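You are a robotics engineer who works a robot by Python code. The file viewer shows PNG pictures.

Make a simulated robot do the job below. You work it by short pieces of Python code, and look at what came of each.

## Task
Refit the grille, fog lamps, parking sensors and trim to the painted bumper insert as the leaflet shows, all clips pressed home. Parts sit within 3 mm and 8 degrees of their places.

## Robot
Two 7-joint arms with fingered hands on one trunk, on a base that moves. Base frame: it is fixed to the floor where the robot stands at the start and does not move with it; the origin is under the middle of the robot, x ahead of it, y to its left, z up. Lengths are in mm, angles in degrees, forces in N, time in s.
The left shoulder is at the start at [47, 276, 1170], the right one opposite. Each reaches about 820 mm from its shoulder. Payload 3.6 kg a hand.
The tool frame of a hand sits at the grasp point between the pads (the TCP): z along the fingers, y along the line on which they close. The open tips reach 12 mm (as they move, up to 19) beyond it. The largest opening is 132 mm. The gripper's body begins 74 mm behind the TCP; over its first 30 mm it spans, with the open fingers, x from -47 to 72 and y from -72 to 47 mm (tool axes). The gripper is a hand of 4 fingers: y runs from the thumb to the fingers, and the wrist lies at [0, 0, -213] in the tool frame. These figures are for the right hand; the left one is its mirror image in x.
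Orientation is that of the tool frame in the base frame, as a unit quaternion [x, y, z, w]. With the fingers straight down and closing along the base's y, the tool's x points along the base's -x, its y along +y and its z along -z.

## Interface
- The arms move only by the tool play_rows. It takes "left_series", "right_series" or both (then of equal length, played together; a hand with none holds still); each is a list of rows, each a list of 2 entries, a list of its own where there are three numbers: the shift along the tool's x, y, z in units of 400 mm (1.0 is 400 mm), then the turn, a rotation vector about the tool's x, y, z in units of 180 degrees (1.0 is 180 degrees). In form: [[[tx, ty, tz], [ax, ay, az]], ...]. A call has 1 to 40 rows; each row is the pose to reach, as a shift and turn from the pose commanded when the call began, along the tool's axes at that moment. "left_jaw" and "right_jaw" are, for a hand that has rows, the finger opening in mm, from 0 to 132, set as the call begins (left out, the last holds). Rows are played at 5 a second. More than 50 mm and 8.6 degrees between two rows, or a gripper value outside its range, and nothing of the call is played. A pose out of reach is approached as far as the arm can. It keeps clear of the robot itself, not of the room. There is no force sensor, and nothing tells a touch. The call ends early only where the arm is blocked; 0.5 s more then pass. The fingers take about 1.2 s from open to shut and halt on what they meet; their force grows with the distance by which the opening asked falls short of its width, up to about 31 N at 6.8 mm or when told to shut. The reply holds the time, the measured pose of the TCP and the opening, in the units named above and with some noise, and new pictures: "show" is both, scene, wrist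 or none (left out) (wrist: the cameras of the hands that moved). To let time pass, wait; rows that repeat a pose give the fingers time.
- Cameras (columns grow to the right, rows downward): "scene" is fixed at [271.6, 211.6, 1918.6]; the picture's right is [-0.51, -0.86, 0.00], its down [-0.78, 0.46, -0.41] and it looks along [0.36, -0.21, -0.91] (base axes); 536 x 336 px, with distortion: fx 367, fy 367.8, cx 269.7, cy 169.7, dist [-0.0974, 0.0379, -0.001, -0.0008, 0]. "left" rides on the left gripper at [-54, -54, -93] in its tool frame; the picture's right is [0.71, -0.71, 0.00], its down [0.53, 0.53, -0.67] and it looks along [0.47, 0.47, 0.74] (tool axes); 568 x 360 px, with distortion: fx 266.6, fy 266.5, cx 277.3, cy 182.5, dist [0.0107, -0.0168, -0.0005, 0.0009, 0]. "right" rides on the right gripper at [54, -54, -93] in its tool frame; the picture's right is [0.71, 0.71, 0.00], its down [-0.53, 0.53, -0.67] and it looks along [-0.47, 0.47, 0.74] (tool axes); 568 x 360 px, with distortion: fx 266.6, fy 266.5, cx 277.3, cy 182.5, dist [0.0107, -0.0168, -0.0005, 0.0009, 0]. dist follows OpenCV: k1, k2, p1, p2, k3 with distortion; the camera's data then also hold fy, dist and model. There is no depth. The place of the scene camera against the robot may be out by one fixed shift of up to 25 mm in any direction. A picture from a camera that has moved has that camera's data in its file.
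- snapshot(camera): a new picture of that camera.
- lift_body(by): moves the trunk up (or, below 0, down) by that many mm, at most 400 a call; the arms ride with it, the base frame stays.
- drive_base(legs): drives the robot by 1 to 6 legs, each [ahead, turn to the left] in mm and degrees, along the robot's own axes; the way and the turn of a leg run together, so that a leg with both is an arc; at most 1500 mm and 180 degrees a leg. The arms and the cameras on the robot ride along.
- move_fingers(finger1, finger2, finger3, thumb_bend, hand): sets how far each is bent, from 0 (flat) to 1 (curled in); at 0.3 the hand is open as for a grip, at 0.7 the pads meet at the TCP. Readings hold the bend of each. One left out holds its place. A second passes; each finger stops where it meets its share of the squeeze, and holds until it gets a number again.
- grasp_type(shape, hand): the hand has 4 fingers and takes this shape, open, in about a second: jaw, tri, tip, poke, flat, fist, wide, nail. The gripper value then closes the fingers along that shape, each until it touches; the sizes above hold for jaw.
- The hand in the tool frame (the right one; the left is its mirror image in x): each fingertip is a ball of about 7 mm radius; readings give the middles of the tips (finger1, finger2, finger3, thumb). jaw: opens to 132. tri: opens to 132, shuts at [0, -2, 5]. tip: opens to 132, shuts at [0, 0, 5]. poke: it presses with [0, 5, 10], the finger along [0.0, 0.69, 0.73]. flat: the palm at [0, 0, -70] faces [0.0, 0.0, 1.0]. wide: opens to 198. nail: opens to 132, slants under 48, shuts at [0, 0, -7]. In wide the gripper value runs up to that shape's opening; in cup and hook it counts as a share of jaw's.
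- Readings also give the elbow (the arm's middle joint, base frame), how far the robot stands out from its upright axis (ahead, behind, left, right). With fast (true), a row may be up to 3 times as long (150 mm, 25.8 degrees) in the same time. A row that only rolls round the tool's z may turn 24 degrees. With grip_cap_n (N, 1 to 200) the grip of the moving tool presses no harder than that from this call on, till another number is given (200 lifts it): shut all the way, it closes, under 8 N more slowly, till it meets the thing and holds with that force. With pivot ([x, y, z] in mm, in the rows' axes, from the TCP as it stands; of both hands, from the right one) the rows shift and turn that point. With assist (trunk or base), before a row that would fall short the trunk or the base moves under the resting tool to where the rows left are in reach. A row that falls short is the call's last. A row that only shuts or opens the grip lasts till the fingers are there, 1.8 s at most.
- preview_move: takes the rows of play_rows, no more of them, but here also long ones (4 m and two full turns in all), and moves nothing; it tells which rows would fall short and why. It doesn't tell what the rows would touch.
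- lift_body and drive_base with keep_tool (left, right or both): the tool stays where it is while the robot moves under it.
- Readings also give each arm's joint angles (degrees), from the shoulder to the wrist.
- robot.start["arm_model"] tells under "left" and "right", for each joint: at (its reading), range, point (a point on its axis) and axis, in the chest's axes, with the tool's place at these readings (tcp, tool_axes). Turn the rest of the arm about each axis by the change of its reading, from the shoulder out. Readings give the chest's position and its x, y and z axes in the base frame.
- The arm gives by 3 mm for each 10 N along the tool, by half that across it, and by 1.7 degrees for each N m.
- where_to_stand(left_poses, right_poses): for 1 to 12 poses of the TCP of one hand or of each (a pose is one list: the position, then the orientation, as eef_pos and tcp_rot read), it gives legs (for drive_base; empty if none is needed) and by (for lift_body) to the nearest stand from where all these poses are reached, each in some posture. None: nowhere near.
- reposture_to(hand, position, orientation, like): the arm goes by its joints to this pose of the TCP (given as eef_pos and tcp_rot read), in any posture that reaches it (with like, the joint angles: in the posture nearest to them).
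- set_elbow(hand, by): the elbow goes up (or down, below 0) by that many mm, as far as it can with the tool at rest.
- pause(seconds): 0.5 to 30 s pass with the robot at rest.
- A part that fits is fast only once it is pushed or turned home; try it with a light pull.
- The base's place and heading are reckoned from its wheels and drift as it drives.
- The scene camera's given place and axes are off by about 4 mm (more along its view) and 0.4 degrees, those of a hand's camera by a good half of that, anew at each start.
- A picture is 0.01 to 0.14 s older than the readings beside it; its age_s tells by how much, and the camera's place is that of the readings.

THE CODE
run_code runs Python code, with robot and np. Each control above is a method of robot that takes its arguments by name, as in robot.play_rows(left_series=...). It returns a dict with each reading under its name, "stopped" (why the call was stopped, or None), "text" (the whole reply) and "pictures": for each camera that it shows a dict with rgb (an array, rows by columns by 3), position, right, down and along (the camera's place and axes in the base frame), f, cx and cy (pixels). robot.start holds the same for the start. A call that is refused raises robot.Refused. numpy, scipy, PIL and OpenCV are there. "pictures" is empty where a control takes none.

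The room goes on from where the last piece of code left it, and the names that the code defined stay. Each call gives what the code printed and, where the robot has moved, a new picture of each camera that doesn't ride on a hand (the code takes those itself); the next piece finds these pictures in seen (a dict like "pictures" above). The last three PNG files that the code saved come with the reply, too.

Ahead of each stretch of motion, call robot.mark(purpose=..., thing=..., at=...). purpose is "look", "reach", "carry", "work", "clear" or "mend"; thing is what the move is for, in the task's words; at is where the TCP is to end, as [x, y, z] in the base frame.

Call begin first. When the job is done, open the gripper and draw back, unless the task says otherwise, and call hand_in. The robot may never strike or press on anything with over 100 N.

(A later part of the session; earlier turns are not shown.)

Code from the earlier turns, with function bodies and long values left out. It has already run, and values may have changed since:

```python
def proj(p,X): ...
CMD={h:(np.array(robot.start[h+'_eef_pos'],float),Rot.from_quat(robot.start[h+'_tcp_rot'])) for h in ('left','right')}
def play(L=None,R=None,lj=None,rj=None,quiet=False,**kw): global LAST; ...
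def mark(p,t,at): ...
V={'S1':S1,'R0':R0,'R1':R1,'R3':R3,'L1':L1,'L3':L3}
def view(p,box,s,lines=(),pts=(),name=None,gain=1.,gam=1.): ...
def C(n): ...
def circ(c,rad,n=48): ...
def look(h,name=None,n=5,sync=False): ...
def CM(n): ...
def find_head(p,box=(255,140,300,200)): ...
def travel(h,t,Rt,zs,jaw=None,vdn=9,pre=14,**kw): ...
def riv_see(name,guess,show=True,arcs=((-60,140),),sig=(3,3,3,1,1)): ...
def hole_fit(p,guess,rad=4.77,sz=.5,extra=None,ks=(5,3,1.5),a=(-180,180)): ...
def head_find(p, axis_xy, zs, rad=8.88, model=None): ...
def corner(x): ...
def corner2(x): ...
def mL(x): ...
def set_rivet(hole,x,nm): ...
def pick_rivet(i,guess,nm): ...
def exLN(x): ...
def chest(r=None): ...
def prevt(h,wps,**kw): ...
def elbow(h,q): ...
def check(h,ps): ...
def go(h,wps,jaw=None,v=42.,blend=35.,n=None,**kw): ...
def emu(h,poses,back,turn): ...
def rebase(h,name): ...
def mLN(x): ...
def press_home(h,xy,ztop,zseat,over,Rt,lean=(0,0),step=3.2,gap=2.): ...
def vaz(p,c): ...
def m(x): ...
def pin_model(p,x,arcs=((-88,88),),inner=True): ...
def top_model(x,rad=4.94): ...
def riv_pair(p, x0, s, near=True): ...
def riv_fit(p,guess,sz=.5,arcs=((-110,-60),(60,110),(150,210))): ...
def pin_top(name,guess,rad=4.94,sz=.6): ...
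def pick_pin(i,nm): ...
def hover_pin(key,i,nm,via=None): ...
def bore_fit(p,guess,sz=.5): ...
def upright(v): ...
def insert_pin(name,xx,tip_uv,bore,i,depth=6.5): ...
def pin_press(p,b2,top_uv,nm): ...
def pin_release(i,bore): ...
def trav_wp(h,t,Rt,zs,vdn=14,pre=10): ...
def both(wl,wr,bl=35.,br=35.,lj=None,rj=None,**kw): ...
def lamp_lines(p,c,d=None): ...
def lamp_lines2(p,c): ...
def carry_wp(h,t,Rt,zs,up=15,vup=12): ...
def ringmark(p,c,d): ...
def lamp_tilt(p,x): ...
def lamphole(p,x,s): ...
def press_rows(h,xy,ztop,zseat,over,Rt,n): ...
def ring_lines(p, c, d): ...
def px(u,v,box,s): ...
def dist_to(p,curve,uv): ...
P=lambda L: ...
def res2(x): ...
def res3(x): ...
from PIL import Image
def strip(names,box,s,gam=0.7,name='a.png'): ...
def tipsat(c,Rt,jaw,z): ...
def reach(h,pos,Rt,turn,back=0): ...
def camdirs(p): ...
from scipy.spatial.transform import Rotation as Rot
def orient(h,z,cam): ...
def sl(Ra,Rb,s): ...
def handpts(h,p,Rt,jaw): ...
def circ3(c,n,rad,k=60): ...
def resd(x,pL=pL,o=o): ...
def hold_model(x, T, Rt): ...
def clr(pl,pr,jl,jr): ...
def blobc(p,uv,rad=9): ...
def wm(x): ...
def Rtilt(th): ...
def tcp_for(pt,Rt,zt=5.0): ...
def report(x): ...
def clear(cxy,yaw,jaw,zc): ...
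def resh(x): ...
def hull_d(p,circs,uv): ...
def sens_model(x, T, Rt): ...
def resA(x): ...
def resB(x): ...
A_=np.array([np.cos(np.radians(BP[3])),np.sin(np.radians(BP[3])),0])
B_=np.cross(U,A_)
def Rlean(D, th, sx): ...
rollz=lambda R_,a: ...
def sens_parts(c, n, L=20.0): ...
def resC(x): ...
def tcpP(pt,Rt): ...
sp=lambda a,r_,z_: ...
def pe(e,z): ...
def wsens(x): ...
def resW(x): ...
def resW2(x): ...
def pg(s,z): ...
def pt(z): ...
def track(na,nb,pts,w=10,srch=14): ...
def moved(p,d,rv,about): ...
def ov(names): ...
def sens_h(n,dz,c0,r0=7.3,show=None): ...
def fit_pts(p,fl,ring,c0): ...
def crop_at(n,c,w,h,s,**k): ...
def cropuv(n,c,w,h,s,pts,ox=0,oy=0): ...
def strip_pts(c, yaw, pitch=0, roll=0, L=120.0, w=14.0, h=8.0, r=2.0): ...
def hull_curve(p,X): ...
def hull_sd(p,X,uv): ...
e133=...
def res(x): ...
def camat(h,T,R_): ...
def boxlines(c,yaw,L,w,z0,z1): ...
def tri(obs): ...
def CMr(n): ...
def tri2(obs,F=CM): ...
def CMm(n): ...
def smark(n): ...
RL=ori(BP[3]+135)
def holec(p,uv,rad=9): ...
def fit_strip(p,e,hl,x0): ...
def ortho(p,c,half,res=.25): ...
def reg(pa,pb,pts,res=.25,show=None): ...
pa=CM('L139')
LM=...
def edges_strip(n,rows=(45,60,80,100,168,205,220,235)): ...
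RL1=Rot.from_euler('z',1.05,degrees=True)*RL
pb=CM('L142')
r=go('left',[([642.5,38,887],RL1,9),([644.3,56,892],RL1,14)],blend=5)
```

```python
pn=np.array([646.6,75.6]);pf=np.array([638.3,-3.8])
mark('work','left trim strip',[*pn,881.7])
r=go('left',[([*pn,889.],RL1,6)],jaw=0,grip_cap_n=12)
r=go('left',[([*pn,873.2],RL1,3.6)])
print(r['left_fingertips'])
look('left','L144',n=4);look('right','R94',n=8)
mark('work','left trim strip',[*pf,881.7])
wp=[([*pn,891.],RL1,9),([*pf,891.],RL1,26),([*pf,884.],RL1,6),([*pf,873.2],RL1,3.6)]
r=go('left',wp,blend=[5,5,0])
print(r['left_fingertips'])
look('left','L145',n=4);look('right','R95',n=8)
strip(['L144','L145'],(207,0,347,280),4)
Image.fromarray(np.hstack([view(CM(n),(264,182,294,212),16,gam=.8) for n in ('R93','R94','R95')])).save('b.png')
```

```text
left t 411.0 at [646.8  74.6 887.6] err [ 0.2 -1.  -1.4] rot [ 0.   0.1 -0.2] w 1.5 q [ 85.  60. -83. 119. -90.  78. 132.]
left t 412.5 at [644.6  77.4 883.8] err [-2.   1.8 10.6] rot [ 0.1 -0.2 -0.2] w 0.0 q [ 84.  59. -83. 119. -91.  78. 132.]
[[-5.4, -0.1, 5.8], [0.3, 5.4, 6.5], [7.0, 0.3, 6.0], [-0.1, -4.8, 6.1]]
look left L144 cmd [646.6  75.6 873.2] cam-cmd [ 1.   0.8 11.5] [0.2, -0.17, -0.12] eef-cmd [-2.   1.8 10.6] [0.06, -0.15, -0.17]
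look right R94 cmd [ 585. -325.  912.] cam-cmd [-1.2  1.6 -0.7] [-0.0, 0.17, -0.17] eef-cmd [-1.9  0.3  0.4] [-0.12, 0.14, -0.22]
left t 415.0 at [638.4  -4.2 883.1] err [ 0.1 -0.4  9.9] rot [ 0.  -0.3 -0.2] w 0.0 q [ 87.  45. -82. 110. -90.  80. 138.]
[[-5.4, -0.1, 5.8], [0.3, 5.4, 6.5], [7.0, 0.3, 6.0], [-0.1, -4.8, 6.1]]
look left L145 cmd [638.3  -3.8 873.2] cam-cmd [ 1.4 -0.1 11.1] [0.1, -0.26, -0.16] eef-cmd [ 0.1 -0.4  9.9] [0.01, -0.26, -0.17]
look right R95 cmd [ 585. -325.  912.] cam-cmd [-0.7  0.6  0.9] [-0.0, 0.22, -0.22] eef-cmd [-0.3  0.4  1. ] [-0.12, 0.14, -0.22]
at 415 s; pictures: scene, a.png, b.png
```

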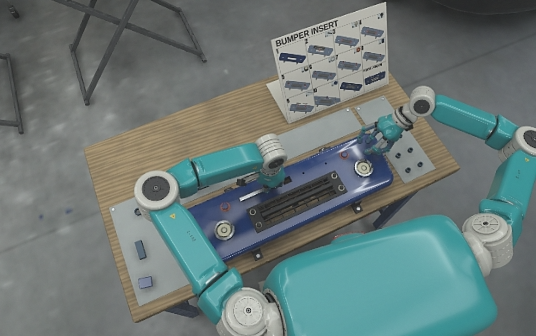

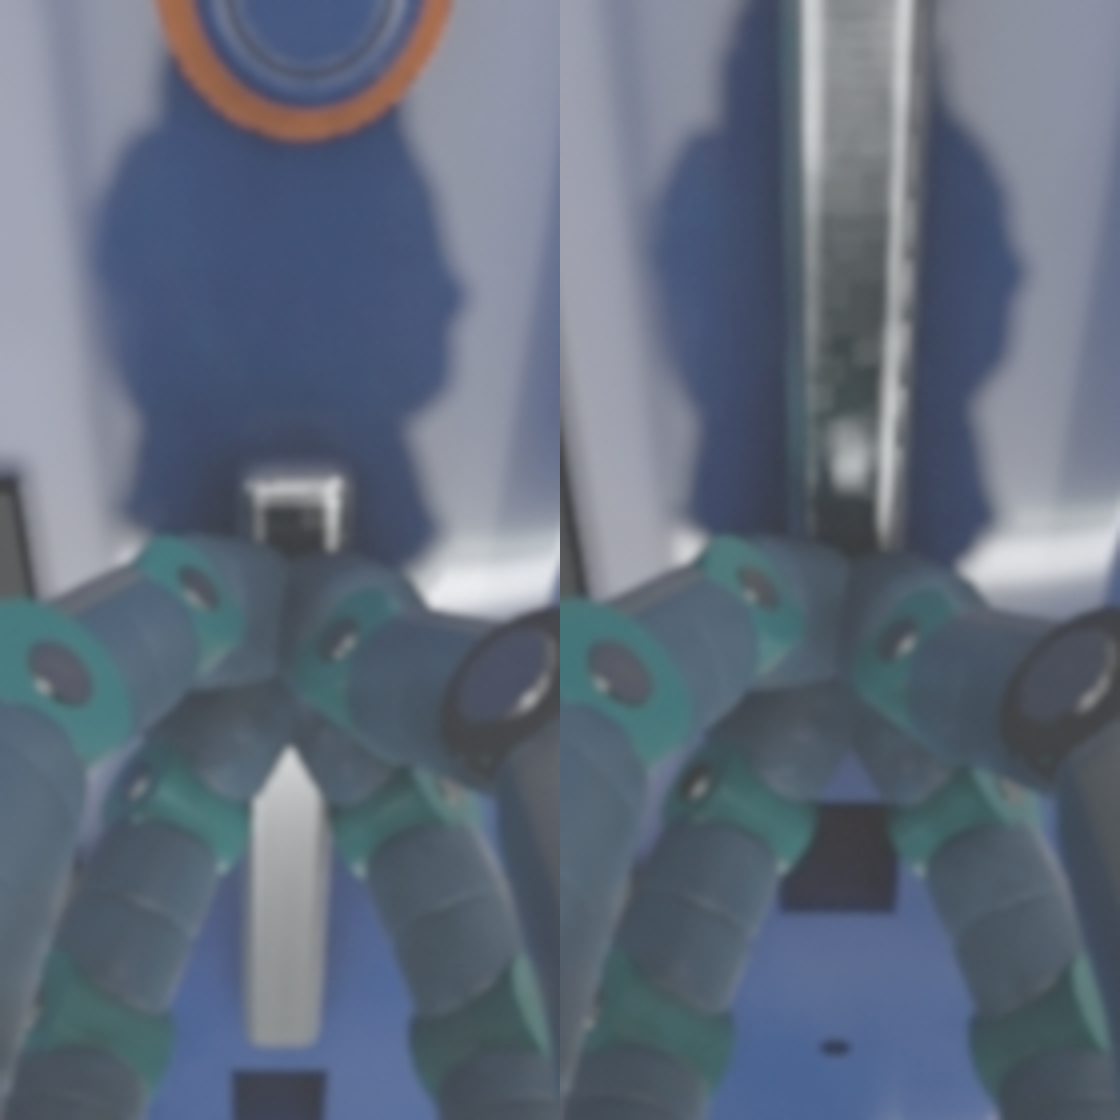

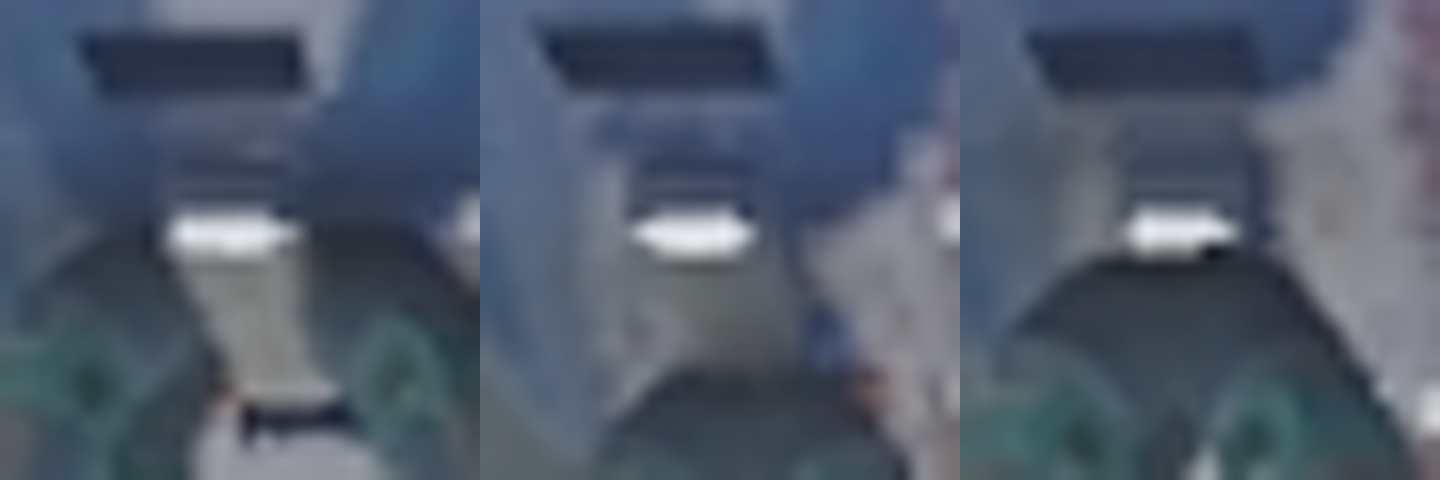

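```python
mark('reach','left trim strip',[642.5,36.5,873.3])
r=go('left',[([*pf,888.],RL1,8)],quiet=True)
r=go('left',[([639,4,890.],RL1,10),([642.3,35,888.],RL1,10),([642.4,36.5,882.],RL1,5),([642.4,36.5,873.5],RL1,4)],blend=[3,4,0],jaw=36)
r=play(L=[CMD['left']],lj=19,grip_cap_n=4)
print(r['left_fingertips'])
look('left','L146',n=6)
mark('work','left trim strip',[642.4,36.5,877])
r=go('left',[([642.4,36.5,877.],RL1,1.5)])
print(r['left_fingertips'])
look('left','L147',n=6);look('right','R96',n=8)
print(smark('L146'),smark('L147'))
strip(['L146','L147'],(207,0,347,280),4)
Image.fromarray(np.hstack([view(CM(n),(264,182,294,212),16,gam=.8) for n in ('R93','R95','R96')])).save('b.png')
```

```text
left t 418.2 at [641.4  38.1 873.3] err [-1.   1.6 -0.2] rot [ 0.2  0.2 -0.2] w 35.1 q [ 84.  52. -84. 115. -92.  78. 135.]
left t 418.9 at [641.6  38.6 873.2] err [-0.8  2.1 -0.3] rot [ 0.3  0.  -0.2] w 24.6 q [ 84.  52. -84. 115. -92.  78. 135.]
[[-18.8, -0.2, 4.3], [0.4, 19.0, 4.2], [19.9, -0.2, 4.7], [0.4, -18.0, 5.2]]
look left L146 cmd [642.4  36.5 873.5] cam-cmd [1.1 0.5 2. ] [0.25, 0.14, -0.2] eef-cmd [-0.8  2.1 -0.3] [0.26, 0.01, -0.17]
left t 420.0 at [642.1  36.9 873.6] err [-0.3  0.4 -3.4] rot [ 0.2  0.3 -0.2] w 23.5 q [ 84.  52. -84. 115. -92.  78. 135.]
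[[-17.3, -0.1, 4.3], [0.1, 18.3, 3.9], [17.4, 0.0, 3.4], [-1.0, -17.3, 5.1]]
look left L147 cmd [642.4  36.5 877. ] cam-cmd [ 2.   0.8 -2.9] [0.25, 0.19, -0.31] eef-cmd [-0.3  0.4 -3.4] [0.25, 0.26, -0.17]
look right R96 cmd [ 585. -325.  912.] cam-cmd [0.7 1.7 0.7] [-0.05, 0.32, -0.14] eef-cmd [ 0.7 -0.3  0. ] [0.0, 0.21, -0.31]
(np.float64(35.6), np.float64(240.77)) (np.float64(34.09), np.float64(239.88))
at 420 s; pictures: scene, a.png, b.png
```

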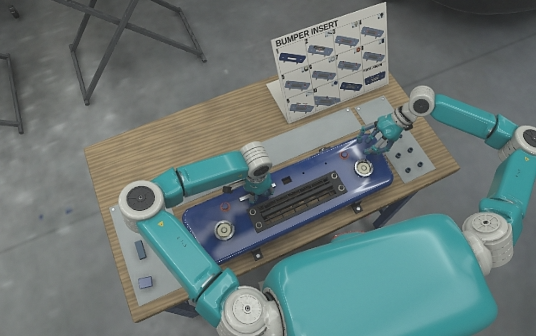

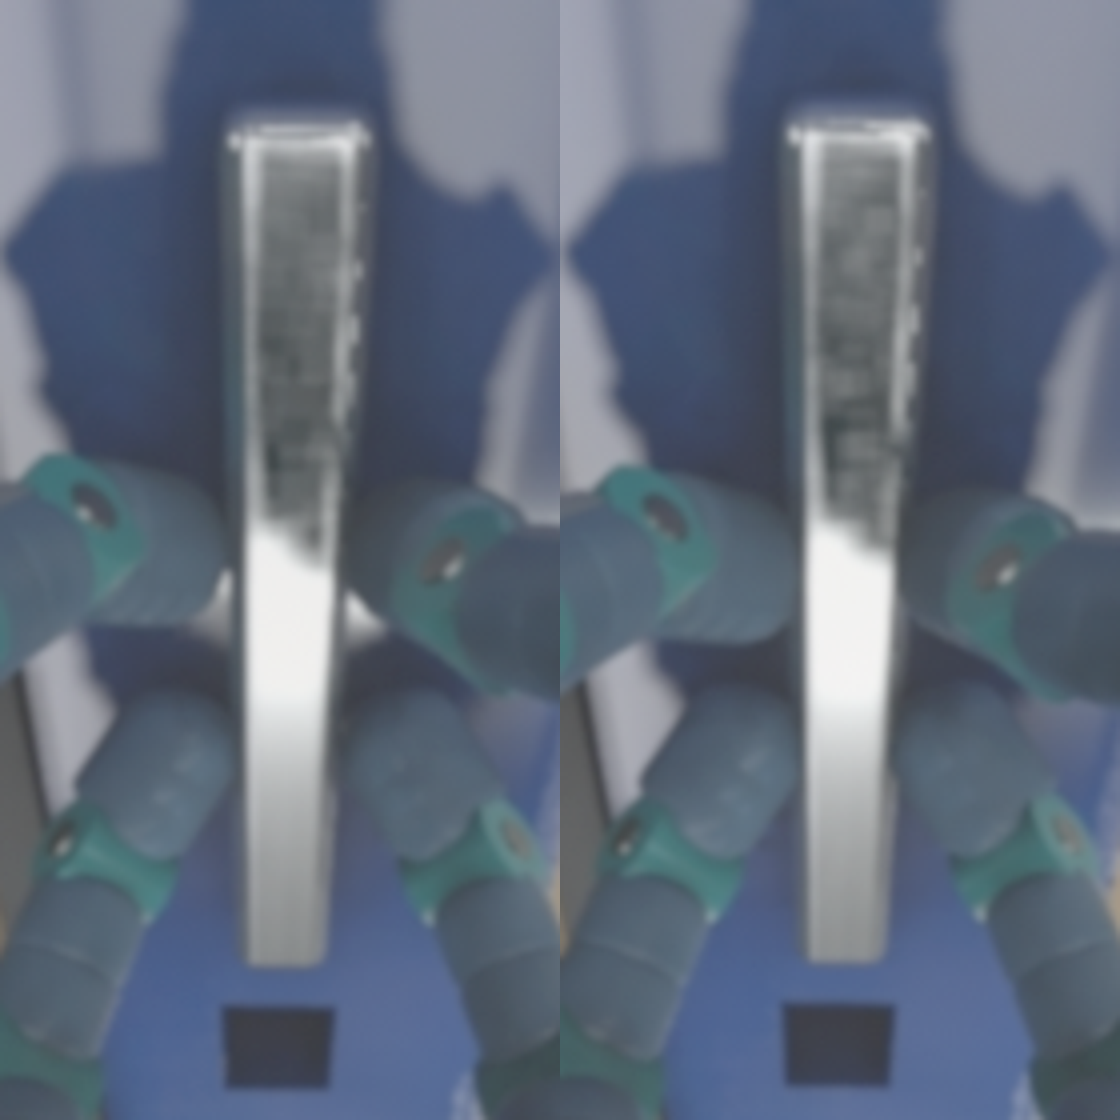

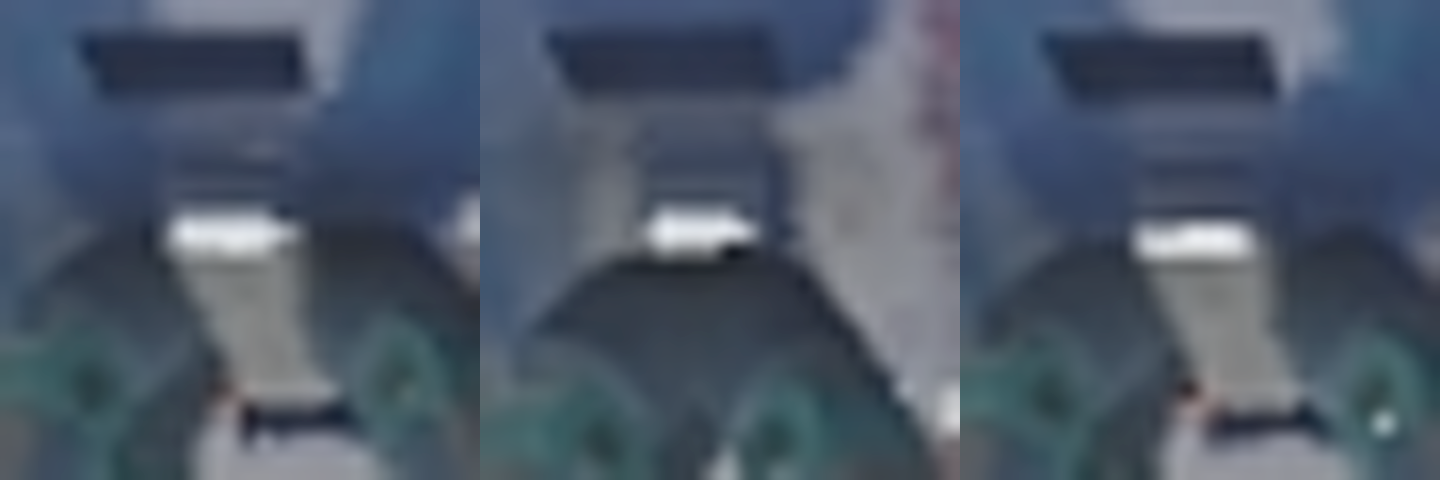

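```python
RB=Rot.from_euler('z',-3.2,degrees=True)*RL
T2=np.array([775.5,177.,858.])
mark('reach','right trim strip',[775.5,177,829])
r=play(L=[(np.array([642.4,36.5,875.]),RL1)],lj=40,grip_cap_n=9)
wp=[([643,37,900.],RL1,16),([765,166,900],RB,40),(T2,RB,16)]
r=go('left',wp,blend=[14,25])
look('left','L148',n=8)
p=CM('L148')
view(p,(0,0,568,360),2,[hull_curve(p,strip_pts([775.5,177,823],81.1))],name='a.png',gam=.7)
a=view(p,(245,0,325,110),8,gam=.8);b=view(p,(245,110,325,220),8,gam=.8)
Image.fromarray(np.hstack([a,b])).save('b.png')
```

```text
left t 420.6 at [641.2  37.1 874.6] err [-1.2  0.6 -0.4] rot [ 0.2  0.2 -0.2] w 25.3 q [ 84.  52. -84. 115. -92.  78. 135.]
left t 423.2 at [775.3 177.8 855.9] err [-0.2  0.8 -2.1] rot [-0.1  0.3  0. ] w 38.3 q [ 79.  67. -84.  95. -86.  74.  95.]
look left L148 cmd [775.5 177.  858. ] cam-cmd [0.8 0.6 0.6] [-0.02, 0.16, 0.09] eef-cmd [-0.2  0.8 -2.1] [-0.1, 0.31, 0.03]
at 423 s; pictures: scene, a.png, b.png
```

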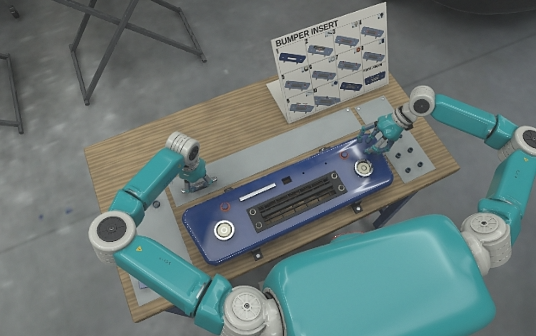

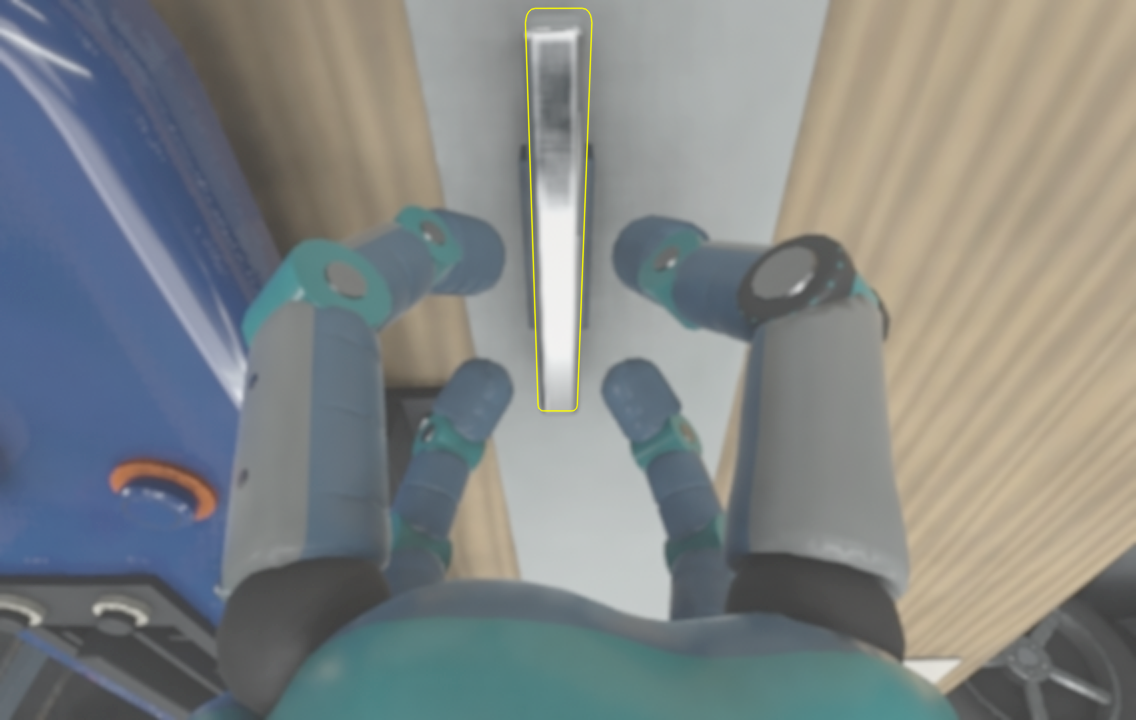

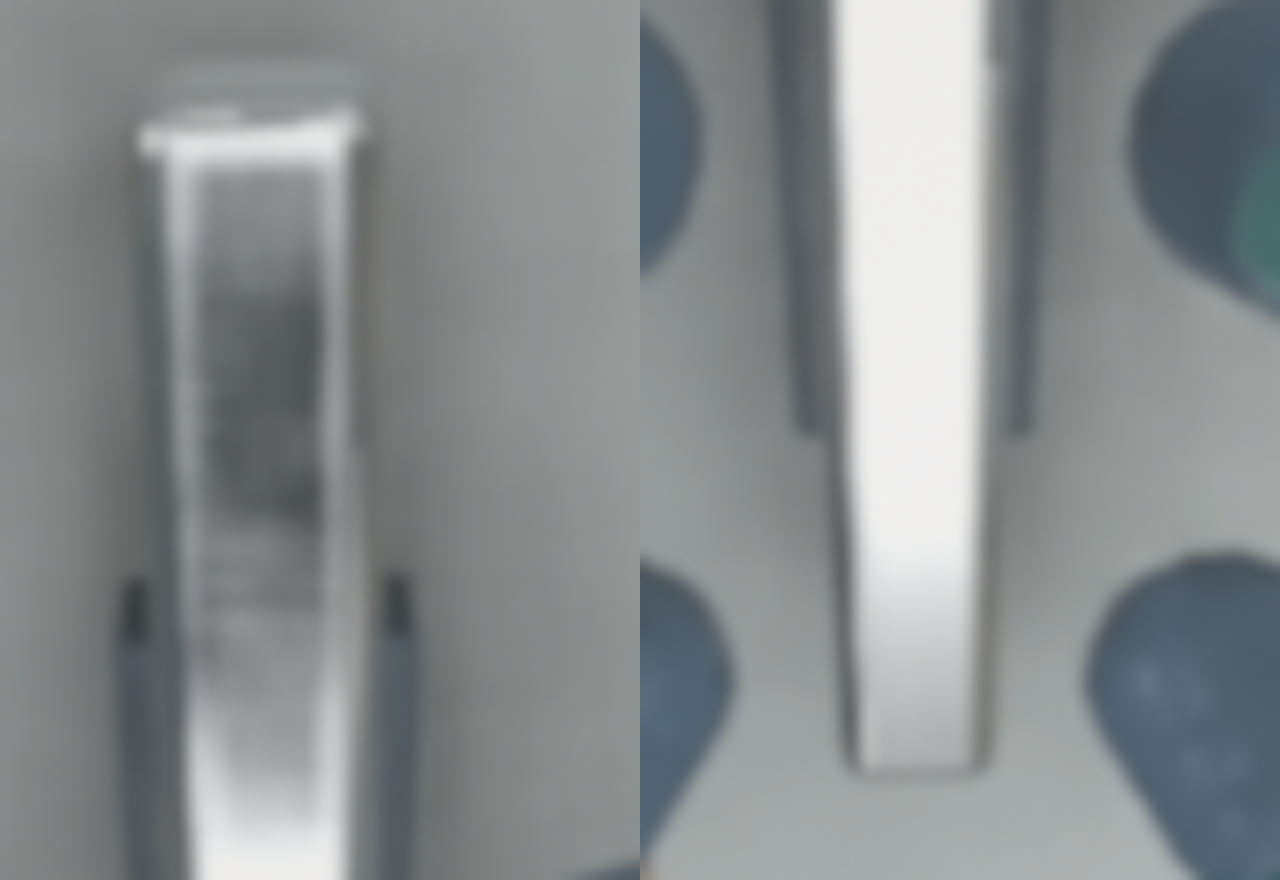

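```python
p=CM('L148')
e=np.array([(260.8,25),(291.8,25),(263.6,80),(292.7,80),(267.3,160),(290.2,160),(269.6,200),(289.0,200),(279,206.8),(277,7.3)])
o=fit_strip(p,e,17.5,[775.5,177,823,81,0,14]);print(np.round(o.x,2).tolist(),np.round(o.fun,1))
xs=o.x
view(p,(207,0,347,230),4,[hull_curve(p,strip_pts(xs[:3],xs[3],xs[4]))],name='a.png',gam=.7)
# same fit for the first strip as it lay, for the height reference
o1=fit_strip(CM('L133'),e133[[0,1,2,3,4,5,6,7,9,8]],23.6,[681,425,823,-5.6,0,14]);print(np.round(o1.x,2).tolist())
```

```text
[775.24, 175.84, 823.1, 81.99, 0.51, 13.96] [-0.1 -0.9 -0.1  1.   0.2  0.1 -0.1 -0.4  0.  -0.1  0.1  0.3 -0.1]
[681.62, 425.75, 823.79, -5.74, 0.31, 14.0]
at 423 s; pictures: a.png
```

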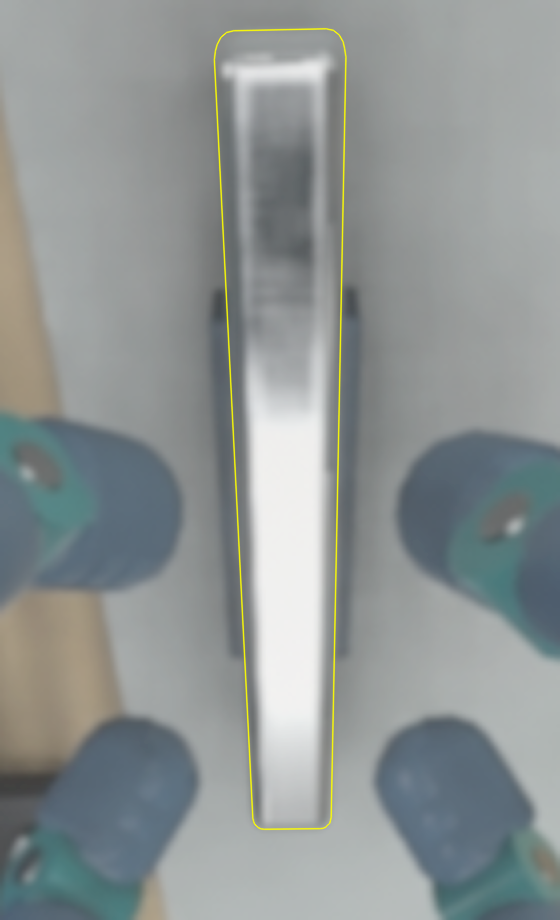

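```python
RB=Rot.from_euler('z',-2.3,degrees=True)*RL
mark('reach','right trim strip',[775.2,175.8,829.2])
r=go('left',[([775.2,175.8,838.],RB,9),([775.2,175.8,829.3],RB,4)],blend=2)
r=play(L=[CMD['left']],lj=18.5,grip_cap_n=9)
print(r['left_fingertips'])
look('left','L149',n=6)
mark('carry','right trim strip',[775.2,175.8,848])
r=go('left',[([775.2,175.8,848],RB,7)])
print(r['left_fingertips'])
look('left','L150',n=6)
print(smark('L149'),smark('L150'))
strip(['L149','L150'],(207,0,347,270),4)
cR=np.array([626.8,-119.5])-40*np.array([np.cos(np.radians(83.97)),np.sin(np.radians(83.97))])
TA2=np.r_[cR+20*A_[:2],918.]
wl=[([775,174,895],RB,26),([750,120,920],sl(RB,RL1,.2)),(TA2,RL1)]
print(TA2,prevt('left',wl,v=36),prevt('left',wl+[(np.r_[cR,873],RL1)],v=36))
```

```text
left t 424.9 at [774.6 177.1 826.7] err [-0.6  1.3 -2.6] rot [-0.2  0.5  0.3] w 38.3 q [ 76.  65. -85.  94. -88.  72.  96.]
left t 426.1 at [774.6 177.  826.7] err [-0.6  1.2 -2.6] rot [-0.2  0.5  0.3] w 20.9 q [ 76.  65. -85.  94. -88.  72.  96.]
[[-16.5, 0.2, 4.0], [-0.4, 19.0, 6.1], [18.4, -0.6, 4.8], [0.0, -14.4, 5.3]]
look left L149 cmd [775.2 175.8 829.3] cam-cmd [ 1.1 -0.3  0.6] [-0.15, 0.3, 0.24] eef-cmd [-0.6  1.2 -2.6] [-0.15, 0.46, 0.26]
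left t 427.2 at [775.1 174.9 846.9] err [-0.1 -0.9 -1.1] rot [-0.2  0.4  0.3] w 21.0 q [ 78.  66. -84.  95. -87.  74.  96.]
[[-16.5, 0.2, 4.0], [-0.4, 19.0, 6.1], [18.4, -0.6, 4.8], [0.0, -14.4, 5.3]]
look left L150 cmd [775.2 175.8 848. ] cam-cmd [ 1.9  0.8 -0.7] [-0.04, 0.4, 0.2] eef-cmd [-0.1 -0.9 -1.1] [-0.21, 0.36, 0.26]
(np.float64(38.8), np.float64(239.1)) (np.float64(39.2), np.float64(239.1))
[ 642.5 -161.3  918. ] every row is in reach every row is in reach
at 427 s; pictures: scene, a.png
```

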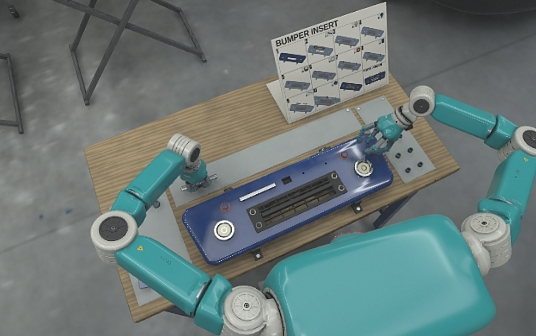

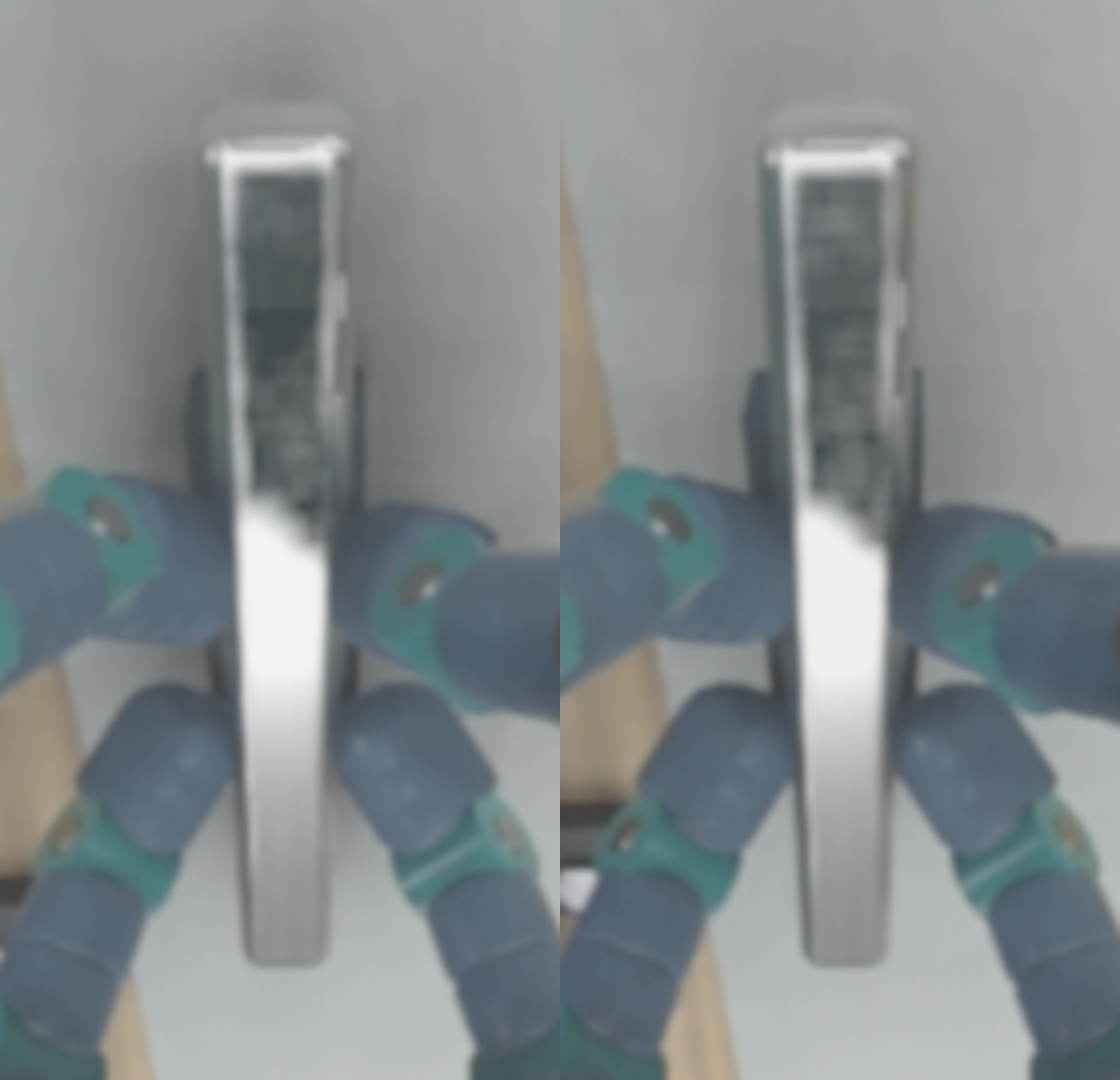

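```python
mark('mend','right trim strip',[775.2,175.8,831.8])
r=go('left',[([775.2,175.8,833],RB,8),([775.2,175.8,829.0],RB,3)],blend=2)
r=play(L=[CMD['left']]*1,lj=33)
r=go('left',[([775.2,175.8,831.7],RB,1.2)])
look('left','L151',n=6)
p=CM('L151')
print(smark('L151'),r['left_width'])
strip(['L136','L151'],(207,0,347,270),4)
```

```text
left t 428.4 at [774.6 175.4 828.5] err [-0.6 -0.4 -0.5] rot [-0.2  0.5  0.3] w 21.0 q [ 76.  65. -85.  94. -89.  72.  96.]
left t 429.6 at [774.6 175.4 828.7] err [-0.6 -0.4 -0.3] rot [-0.2  0.5  0.3] w 33.9 q [ 76.  65. -85.  94. -89.  72.  96.]
left t 430.6 at [774.5 176.  830.6] err [-0.7  0.2 -1.1] rot [-0.2  0.5  0.3] w 34.0 q [ 76.  65. -85.  94. -88.  72.  96.]
look left L151 cmd [775.2 175.8 831.7] cam-cmd [ 0.9 -1.  -0. ] [0.01, 0.37, 0.21] eef-cmd [-0.7  0.2 -1.1] [-0.15, 0.46, 0.26]
(np.float64(26.84), np.float64(233.12)) 34.0
at 431 s; pictures: scene, a.png
```

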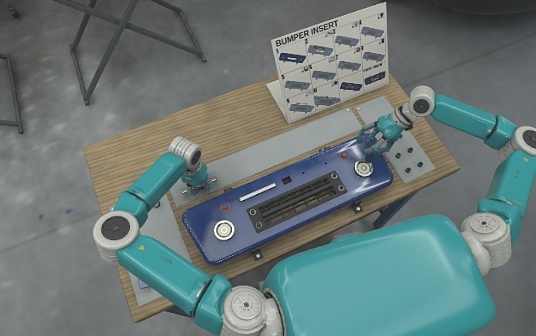

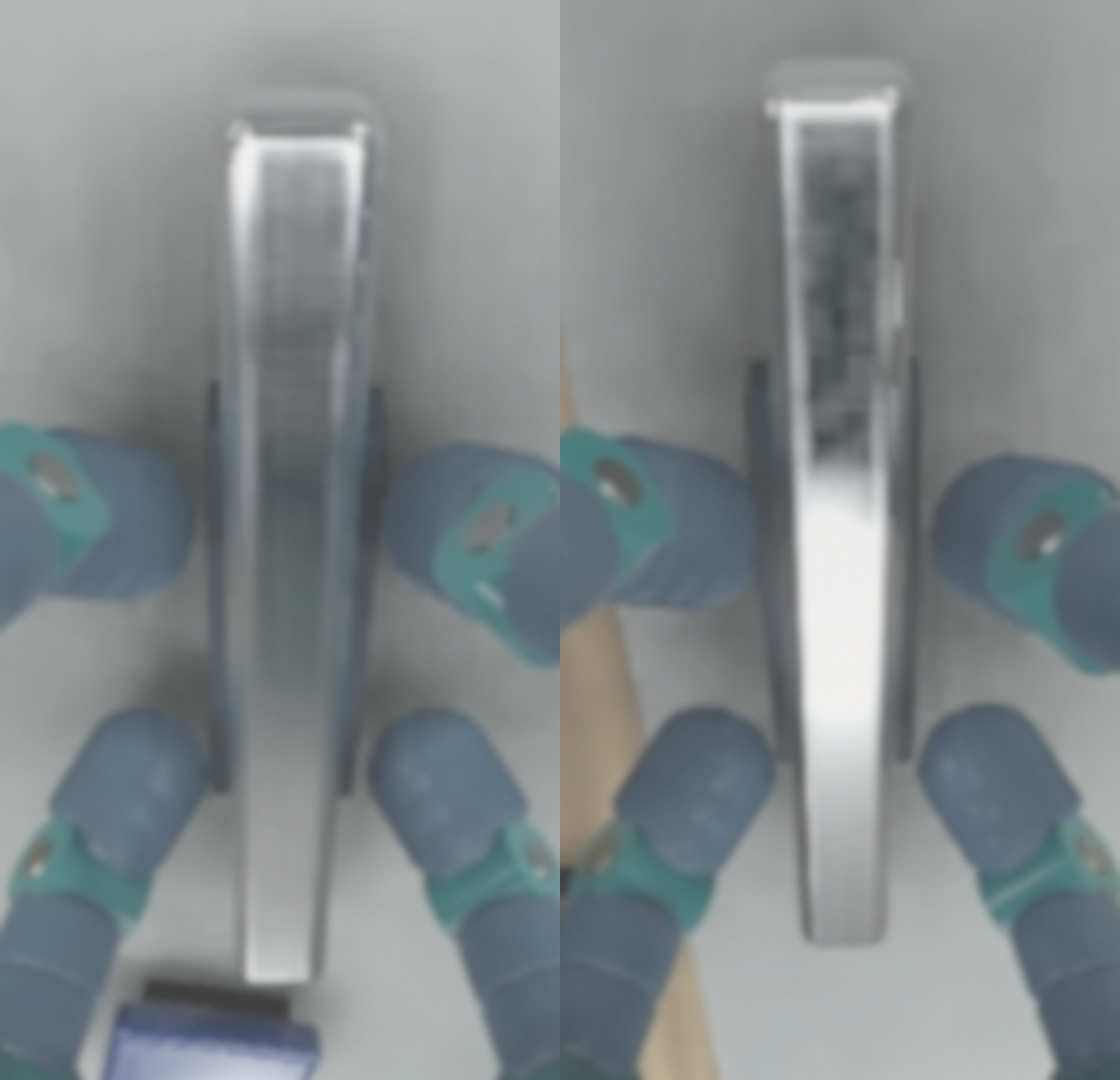

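```python
r=play(L=[(np.array([775.25,176.2,831.2]),RB)],lj=17.5,grip_cap_n=9)
print(r['left_fingertips'])
look('left','L152',n=6)
mark('carry','right trim strip',[775.2,176.2,848])
r=go('left',[([775.25,176.2,848],RB,7)])
print(r['left_fingertips'])
look('left','L153',n=6)
strip(['L152','L153'],(207,0,347,270),4)
```

```text
left t 431.7 at [775.1 177.2 829.7] err [-0.1  1.  -1.5] rot [-0.2  0.5  0.3] w 23.4 q [ 76.  65. -85.  94. -88.  72.  96.]
[[-17.0, 0.5, 4.0], [-0.3, 17.4, 5.0], [15.3, 0.3, 3.9], [0.6, -15.3, 3.8]]
look left L152 cmd [775.2 176.2 831.2] cam-cmd [ 1.8  0.8 -0.3] [-0.07, 0.25, 0.14] eef-cmd [-0.1  1.  -1.5] [-0.15, 0.46, 0.26]
left t 432.8 at [775.3 177.  846.6] err [ 0.   0.8 -1.4] rot [-0.2  0.4  0.3] w 23.2 q [ 78.  66. -84.  95. -87.  74.  96.]
[[-16.1, -0.2, 4.3], [0.2, 15.4, 2.9], [14.7, 0.6, 5.4], [0.6, -15.3, 3.8]]
look left L153 cmd [775.2 176.2 848. ] cam-cmd [ 1.   0.3 -0.5] [-0.05, 0.38, 0.19] eef-cmd [ 0.   0.8 -1.4] [-0.21, 0.36, 0.26]
at 433 s; pictures: scene, a.png
```

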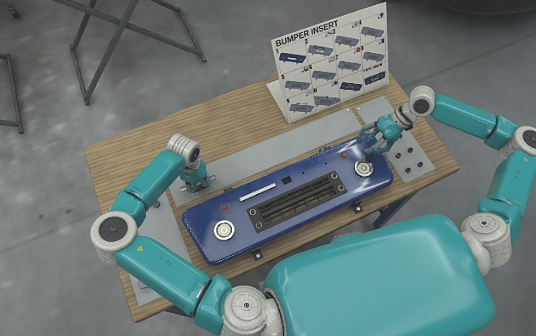

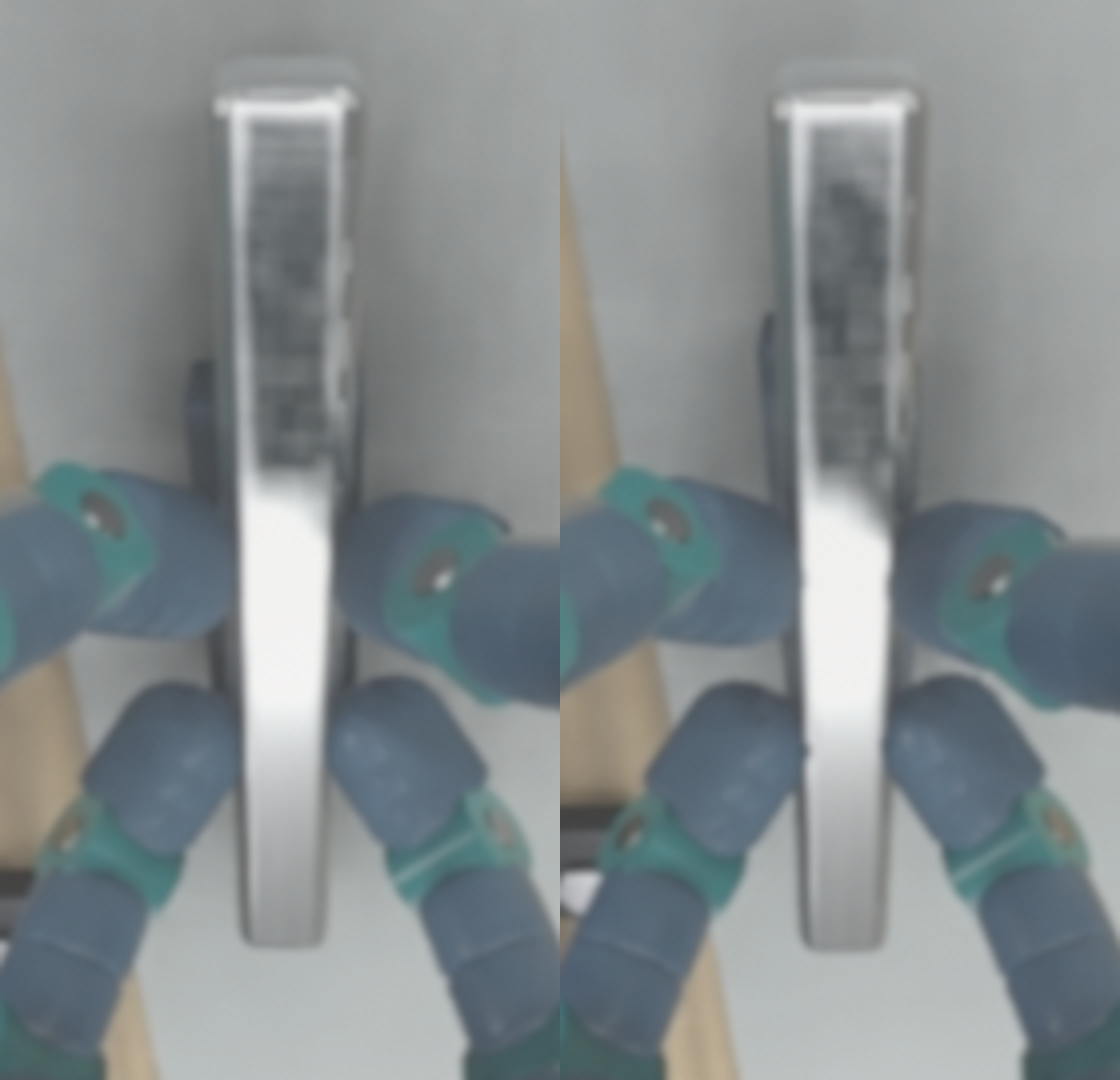

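```python
LAST=robot.pause(seconds=2.0)
look('left','L154',n=6)
def smark2(n):
    g=V[n]['rgb'].astype(float).mean(2)
    pr=g[:60,274:285].mean(1);i=np.argmax(pr);w=pr[i-3:i+4]-pr[i-3:i+4].min();near=(np.arange(i-3,i+4)*w).sum()/w.sum()
    pf=g[225:250,273:283].mean(1);j=np.argmin(pf);sj=(pf[j-1]-pf[j+1])/(2*(pf[j-1]-2*pf[j]+pf[j+1]))
    return round(near,2),round(225+j+sj,2)
print([smark2(n) for n in('L152','L153','L154')],LAST['left_fingertips'],LAST['left_width'])
strip(['L153','L154'],(207,0,347,270),4)
```

```text
look left L154 cmd [775.2 176.2 848. ] cam-cmd [ 1.2  0.5 -0.8] [-0.03, 0.4, 0.2] eef-cmd [ 0.1  0.9 -1.7] [-0.15, 0.46, 0.26]
[(np.float64(26.83), np.float64(234.84)), (np.float64(27.58), np.float64(235.6)), (np.float64(27.41), np.float64(235.67))] [[-16.1, -0.2, 4.3], [0.2, 15.4, 2.9], [14.7, 0.6, 5.4], [0.6, -15.3, 3.8]] 23.2
at 435 s; pictures: scene, a.png
```

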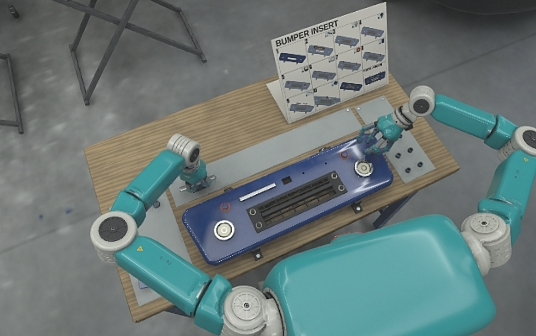

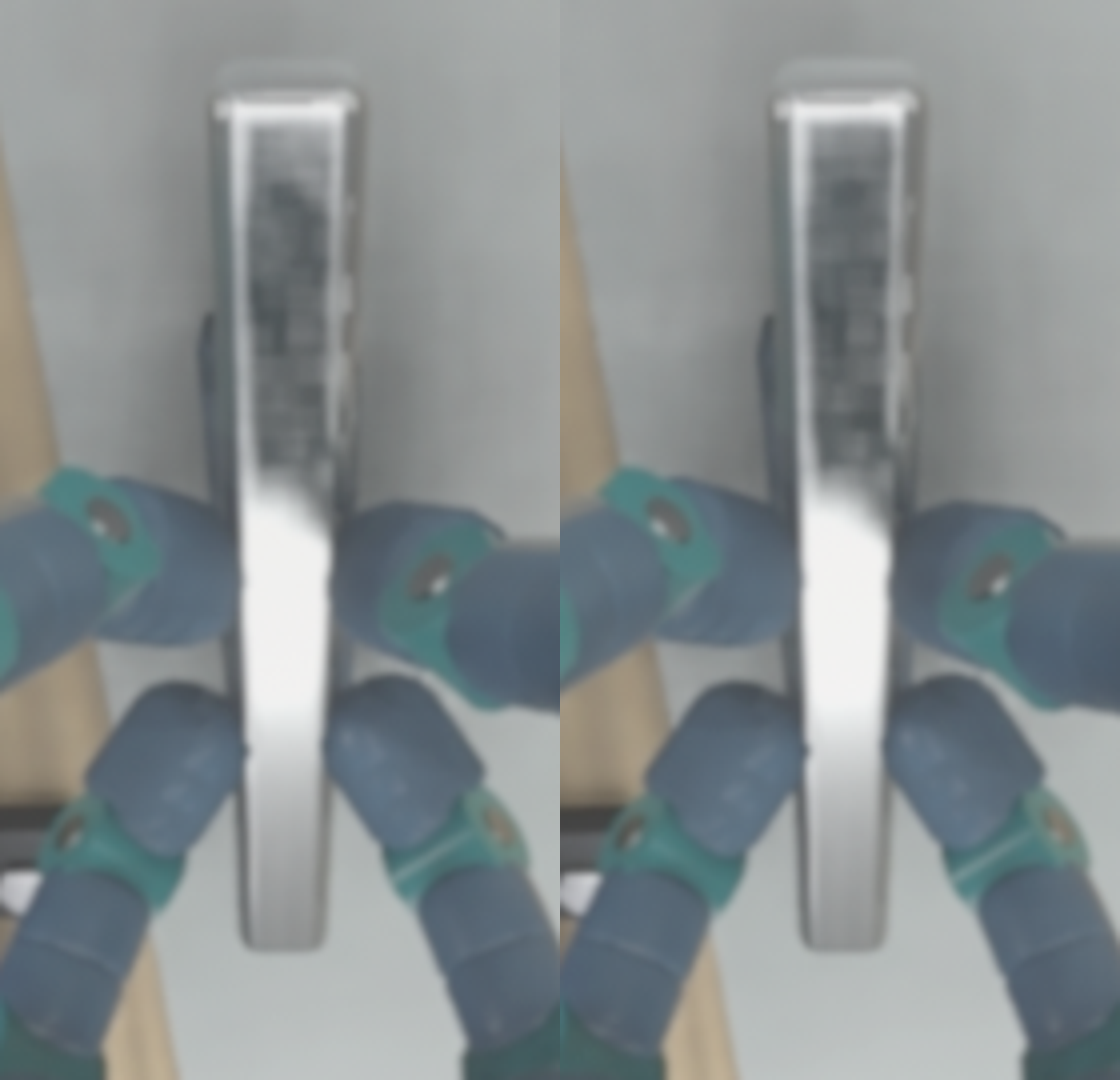

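```python
TA2=np.r_[cR+20*A_[:2]+2*B_[:2],918.]
wl=[([775,174,890],RB,20),([755,110,918],sl(RB,RL1,.2)),(TA2,RL1)]
mark('carry','right trim strip',TA2)
r=go('left',wl,v=30)
print(r['left_fingertips'])
look('left','L155',n=8);look('right','R97',n=8)
print(smark2('L155'))
view(CM('L155'),(0,0,568,360),2.4,name='a.png',gam=.7)
view(CM('R97'),(190,120,320,260),7,name='b.png',gam=.7)
```

```text
left t 438.5 at [ 642.4 -159.9  915.5] err [-0.3 -0.6 -2.5] rot [ 0.1 -0.2 -0.2] w 22.8 q [ 97.  18. -80.  78. -84.  84. 133.]
[[-16.1, -0.2, 4.3], [0.2, 15.4, 2.9], [15.1, 0.7, 4.2], [0.6, -15.3, 3.8]]
look left L155 cmd [ 642.7 -159.3  918. ] cam-cmd [ 0.6 -1.1  0.8] [0.02, -0.11, -0.1] eef-cmd [-0.3 -0.6 -2.5] [0.06, -0.15, -0.17]
look right R97 cmd [ 585. -325.  912.] cam-cmd [0.4 1.6 0.7] [-0.05, 0.3, -0.14] eef-cmd [ 0.5 -0.3  0.1] [0.09, 0.37, -0.36]
(np.float64(25.29), np.float64(240.16))
at 438 s; pictures: scene, a.png, b.png
```

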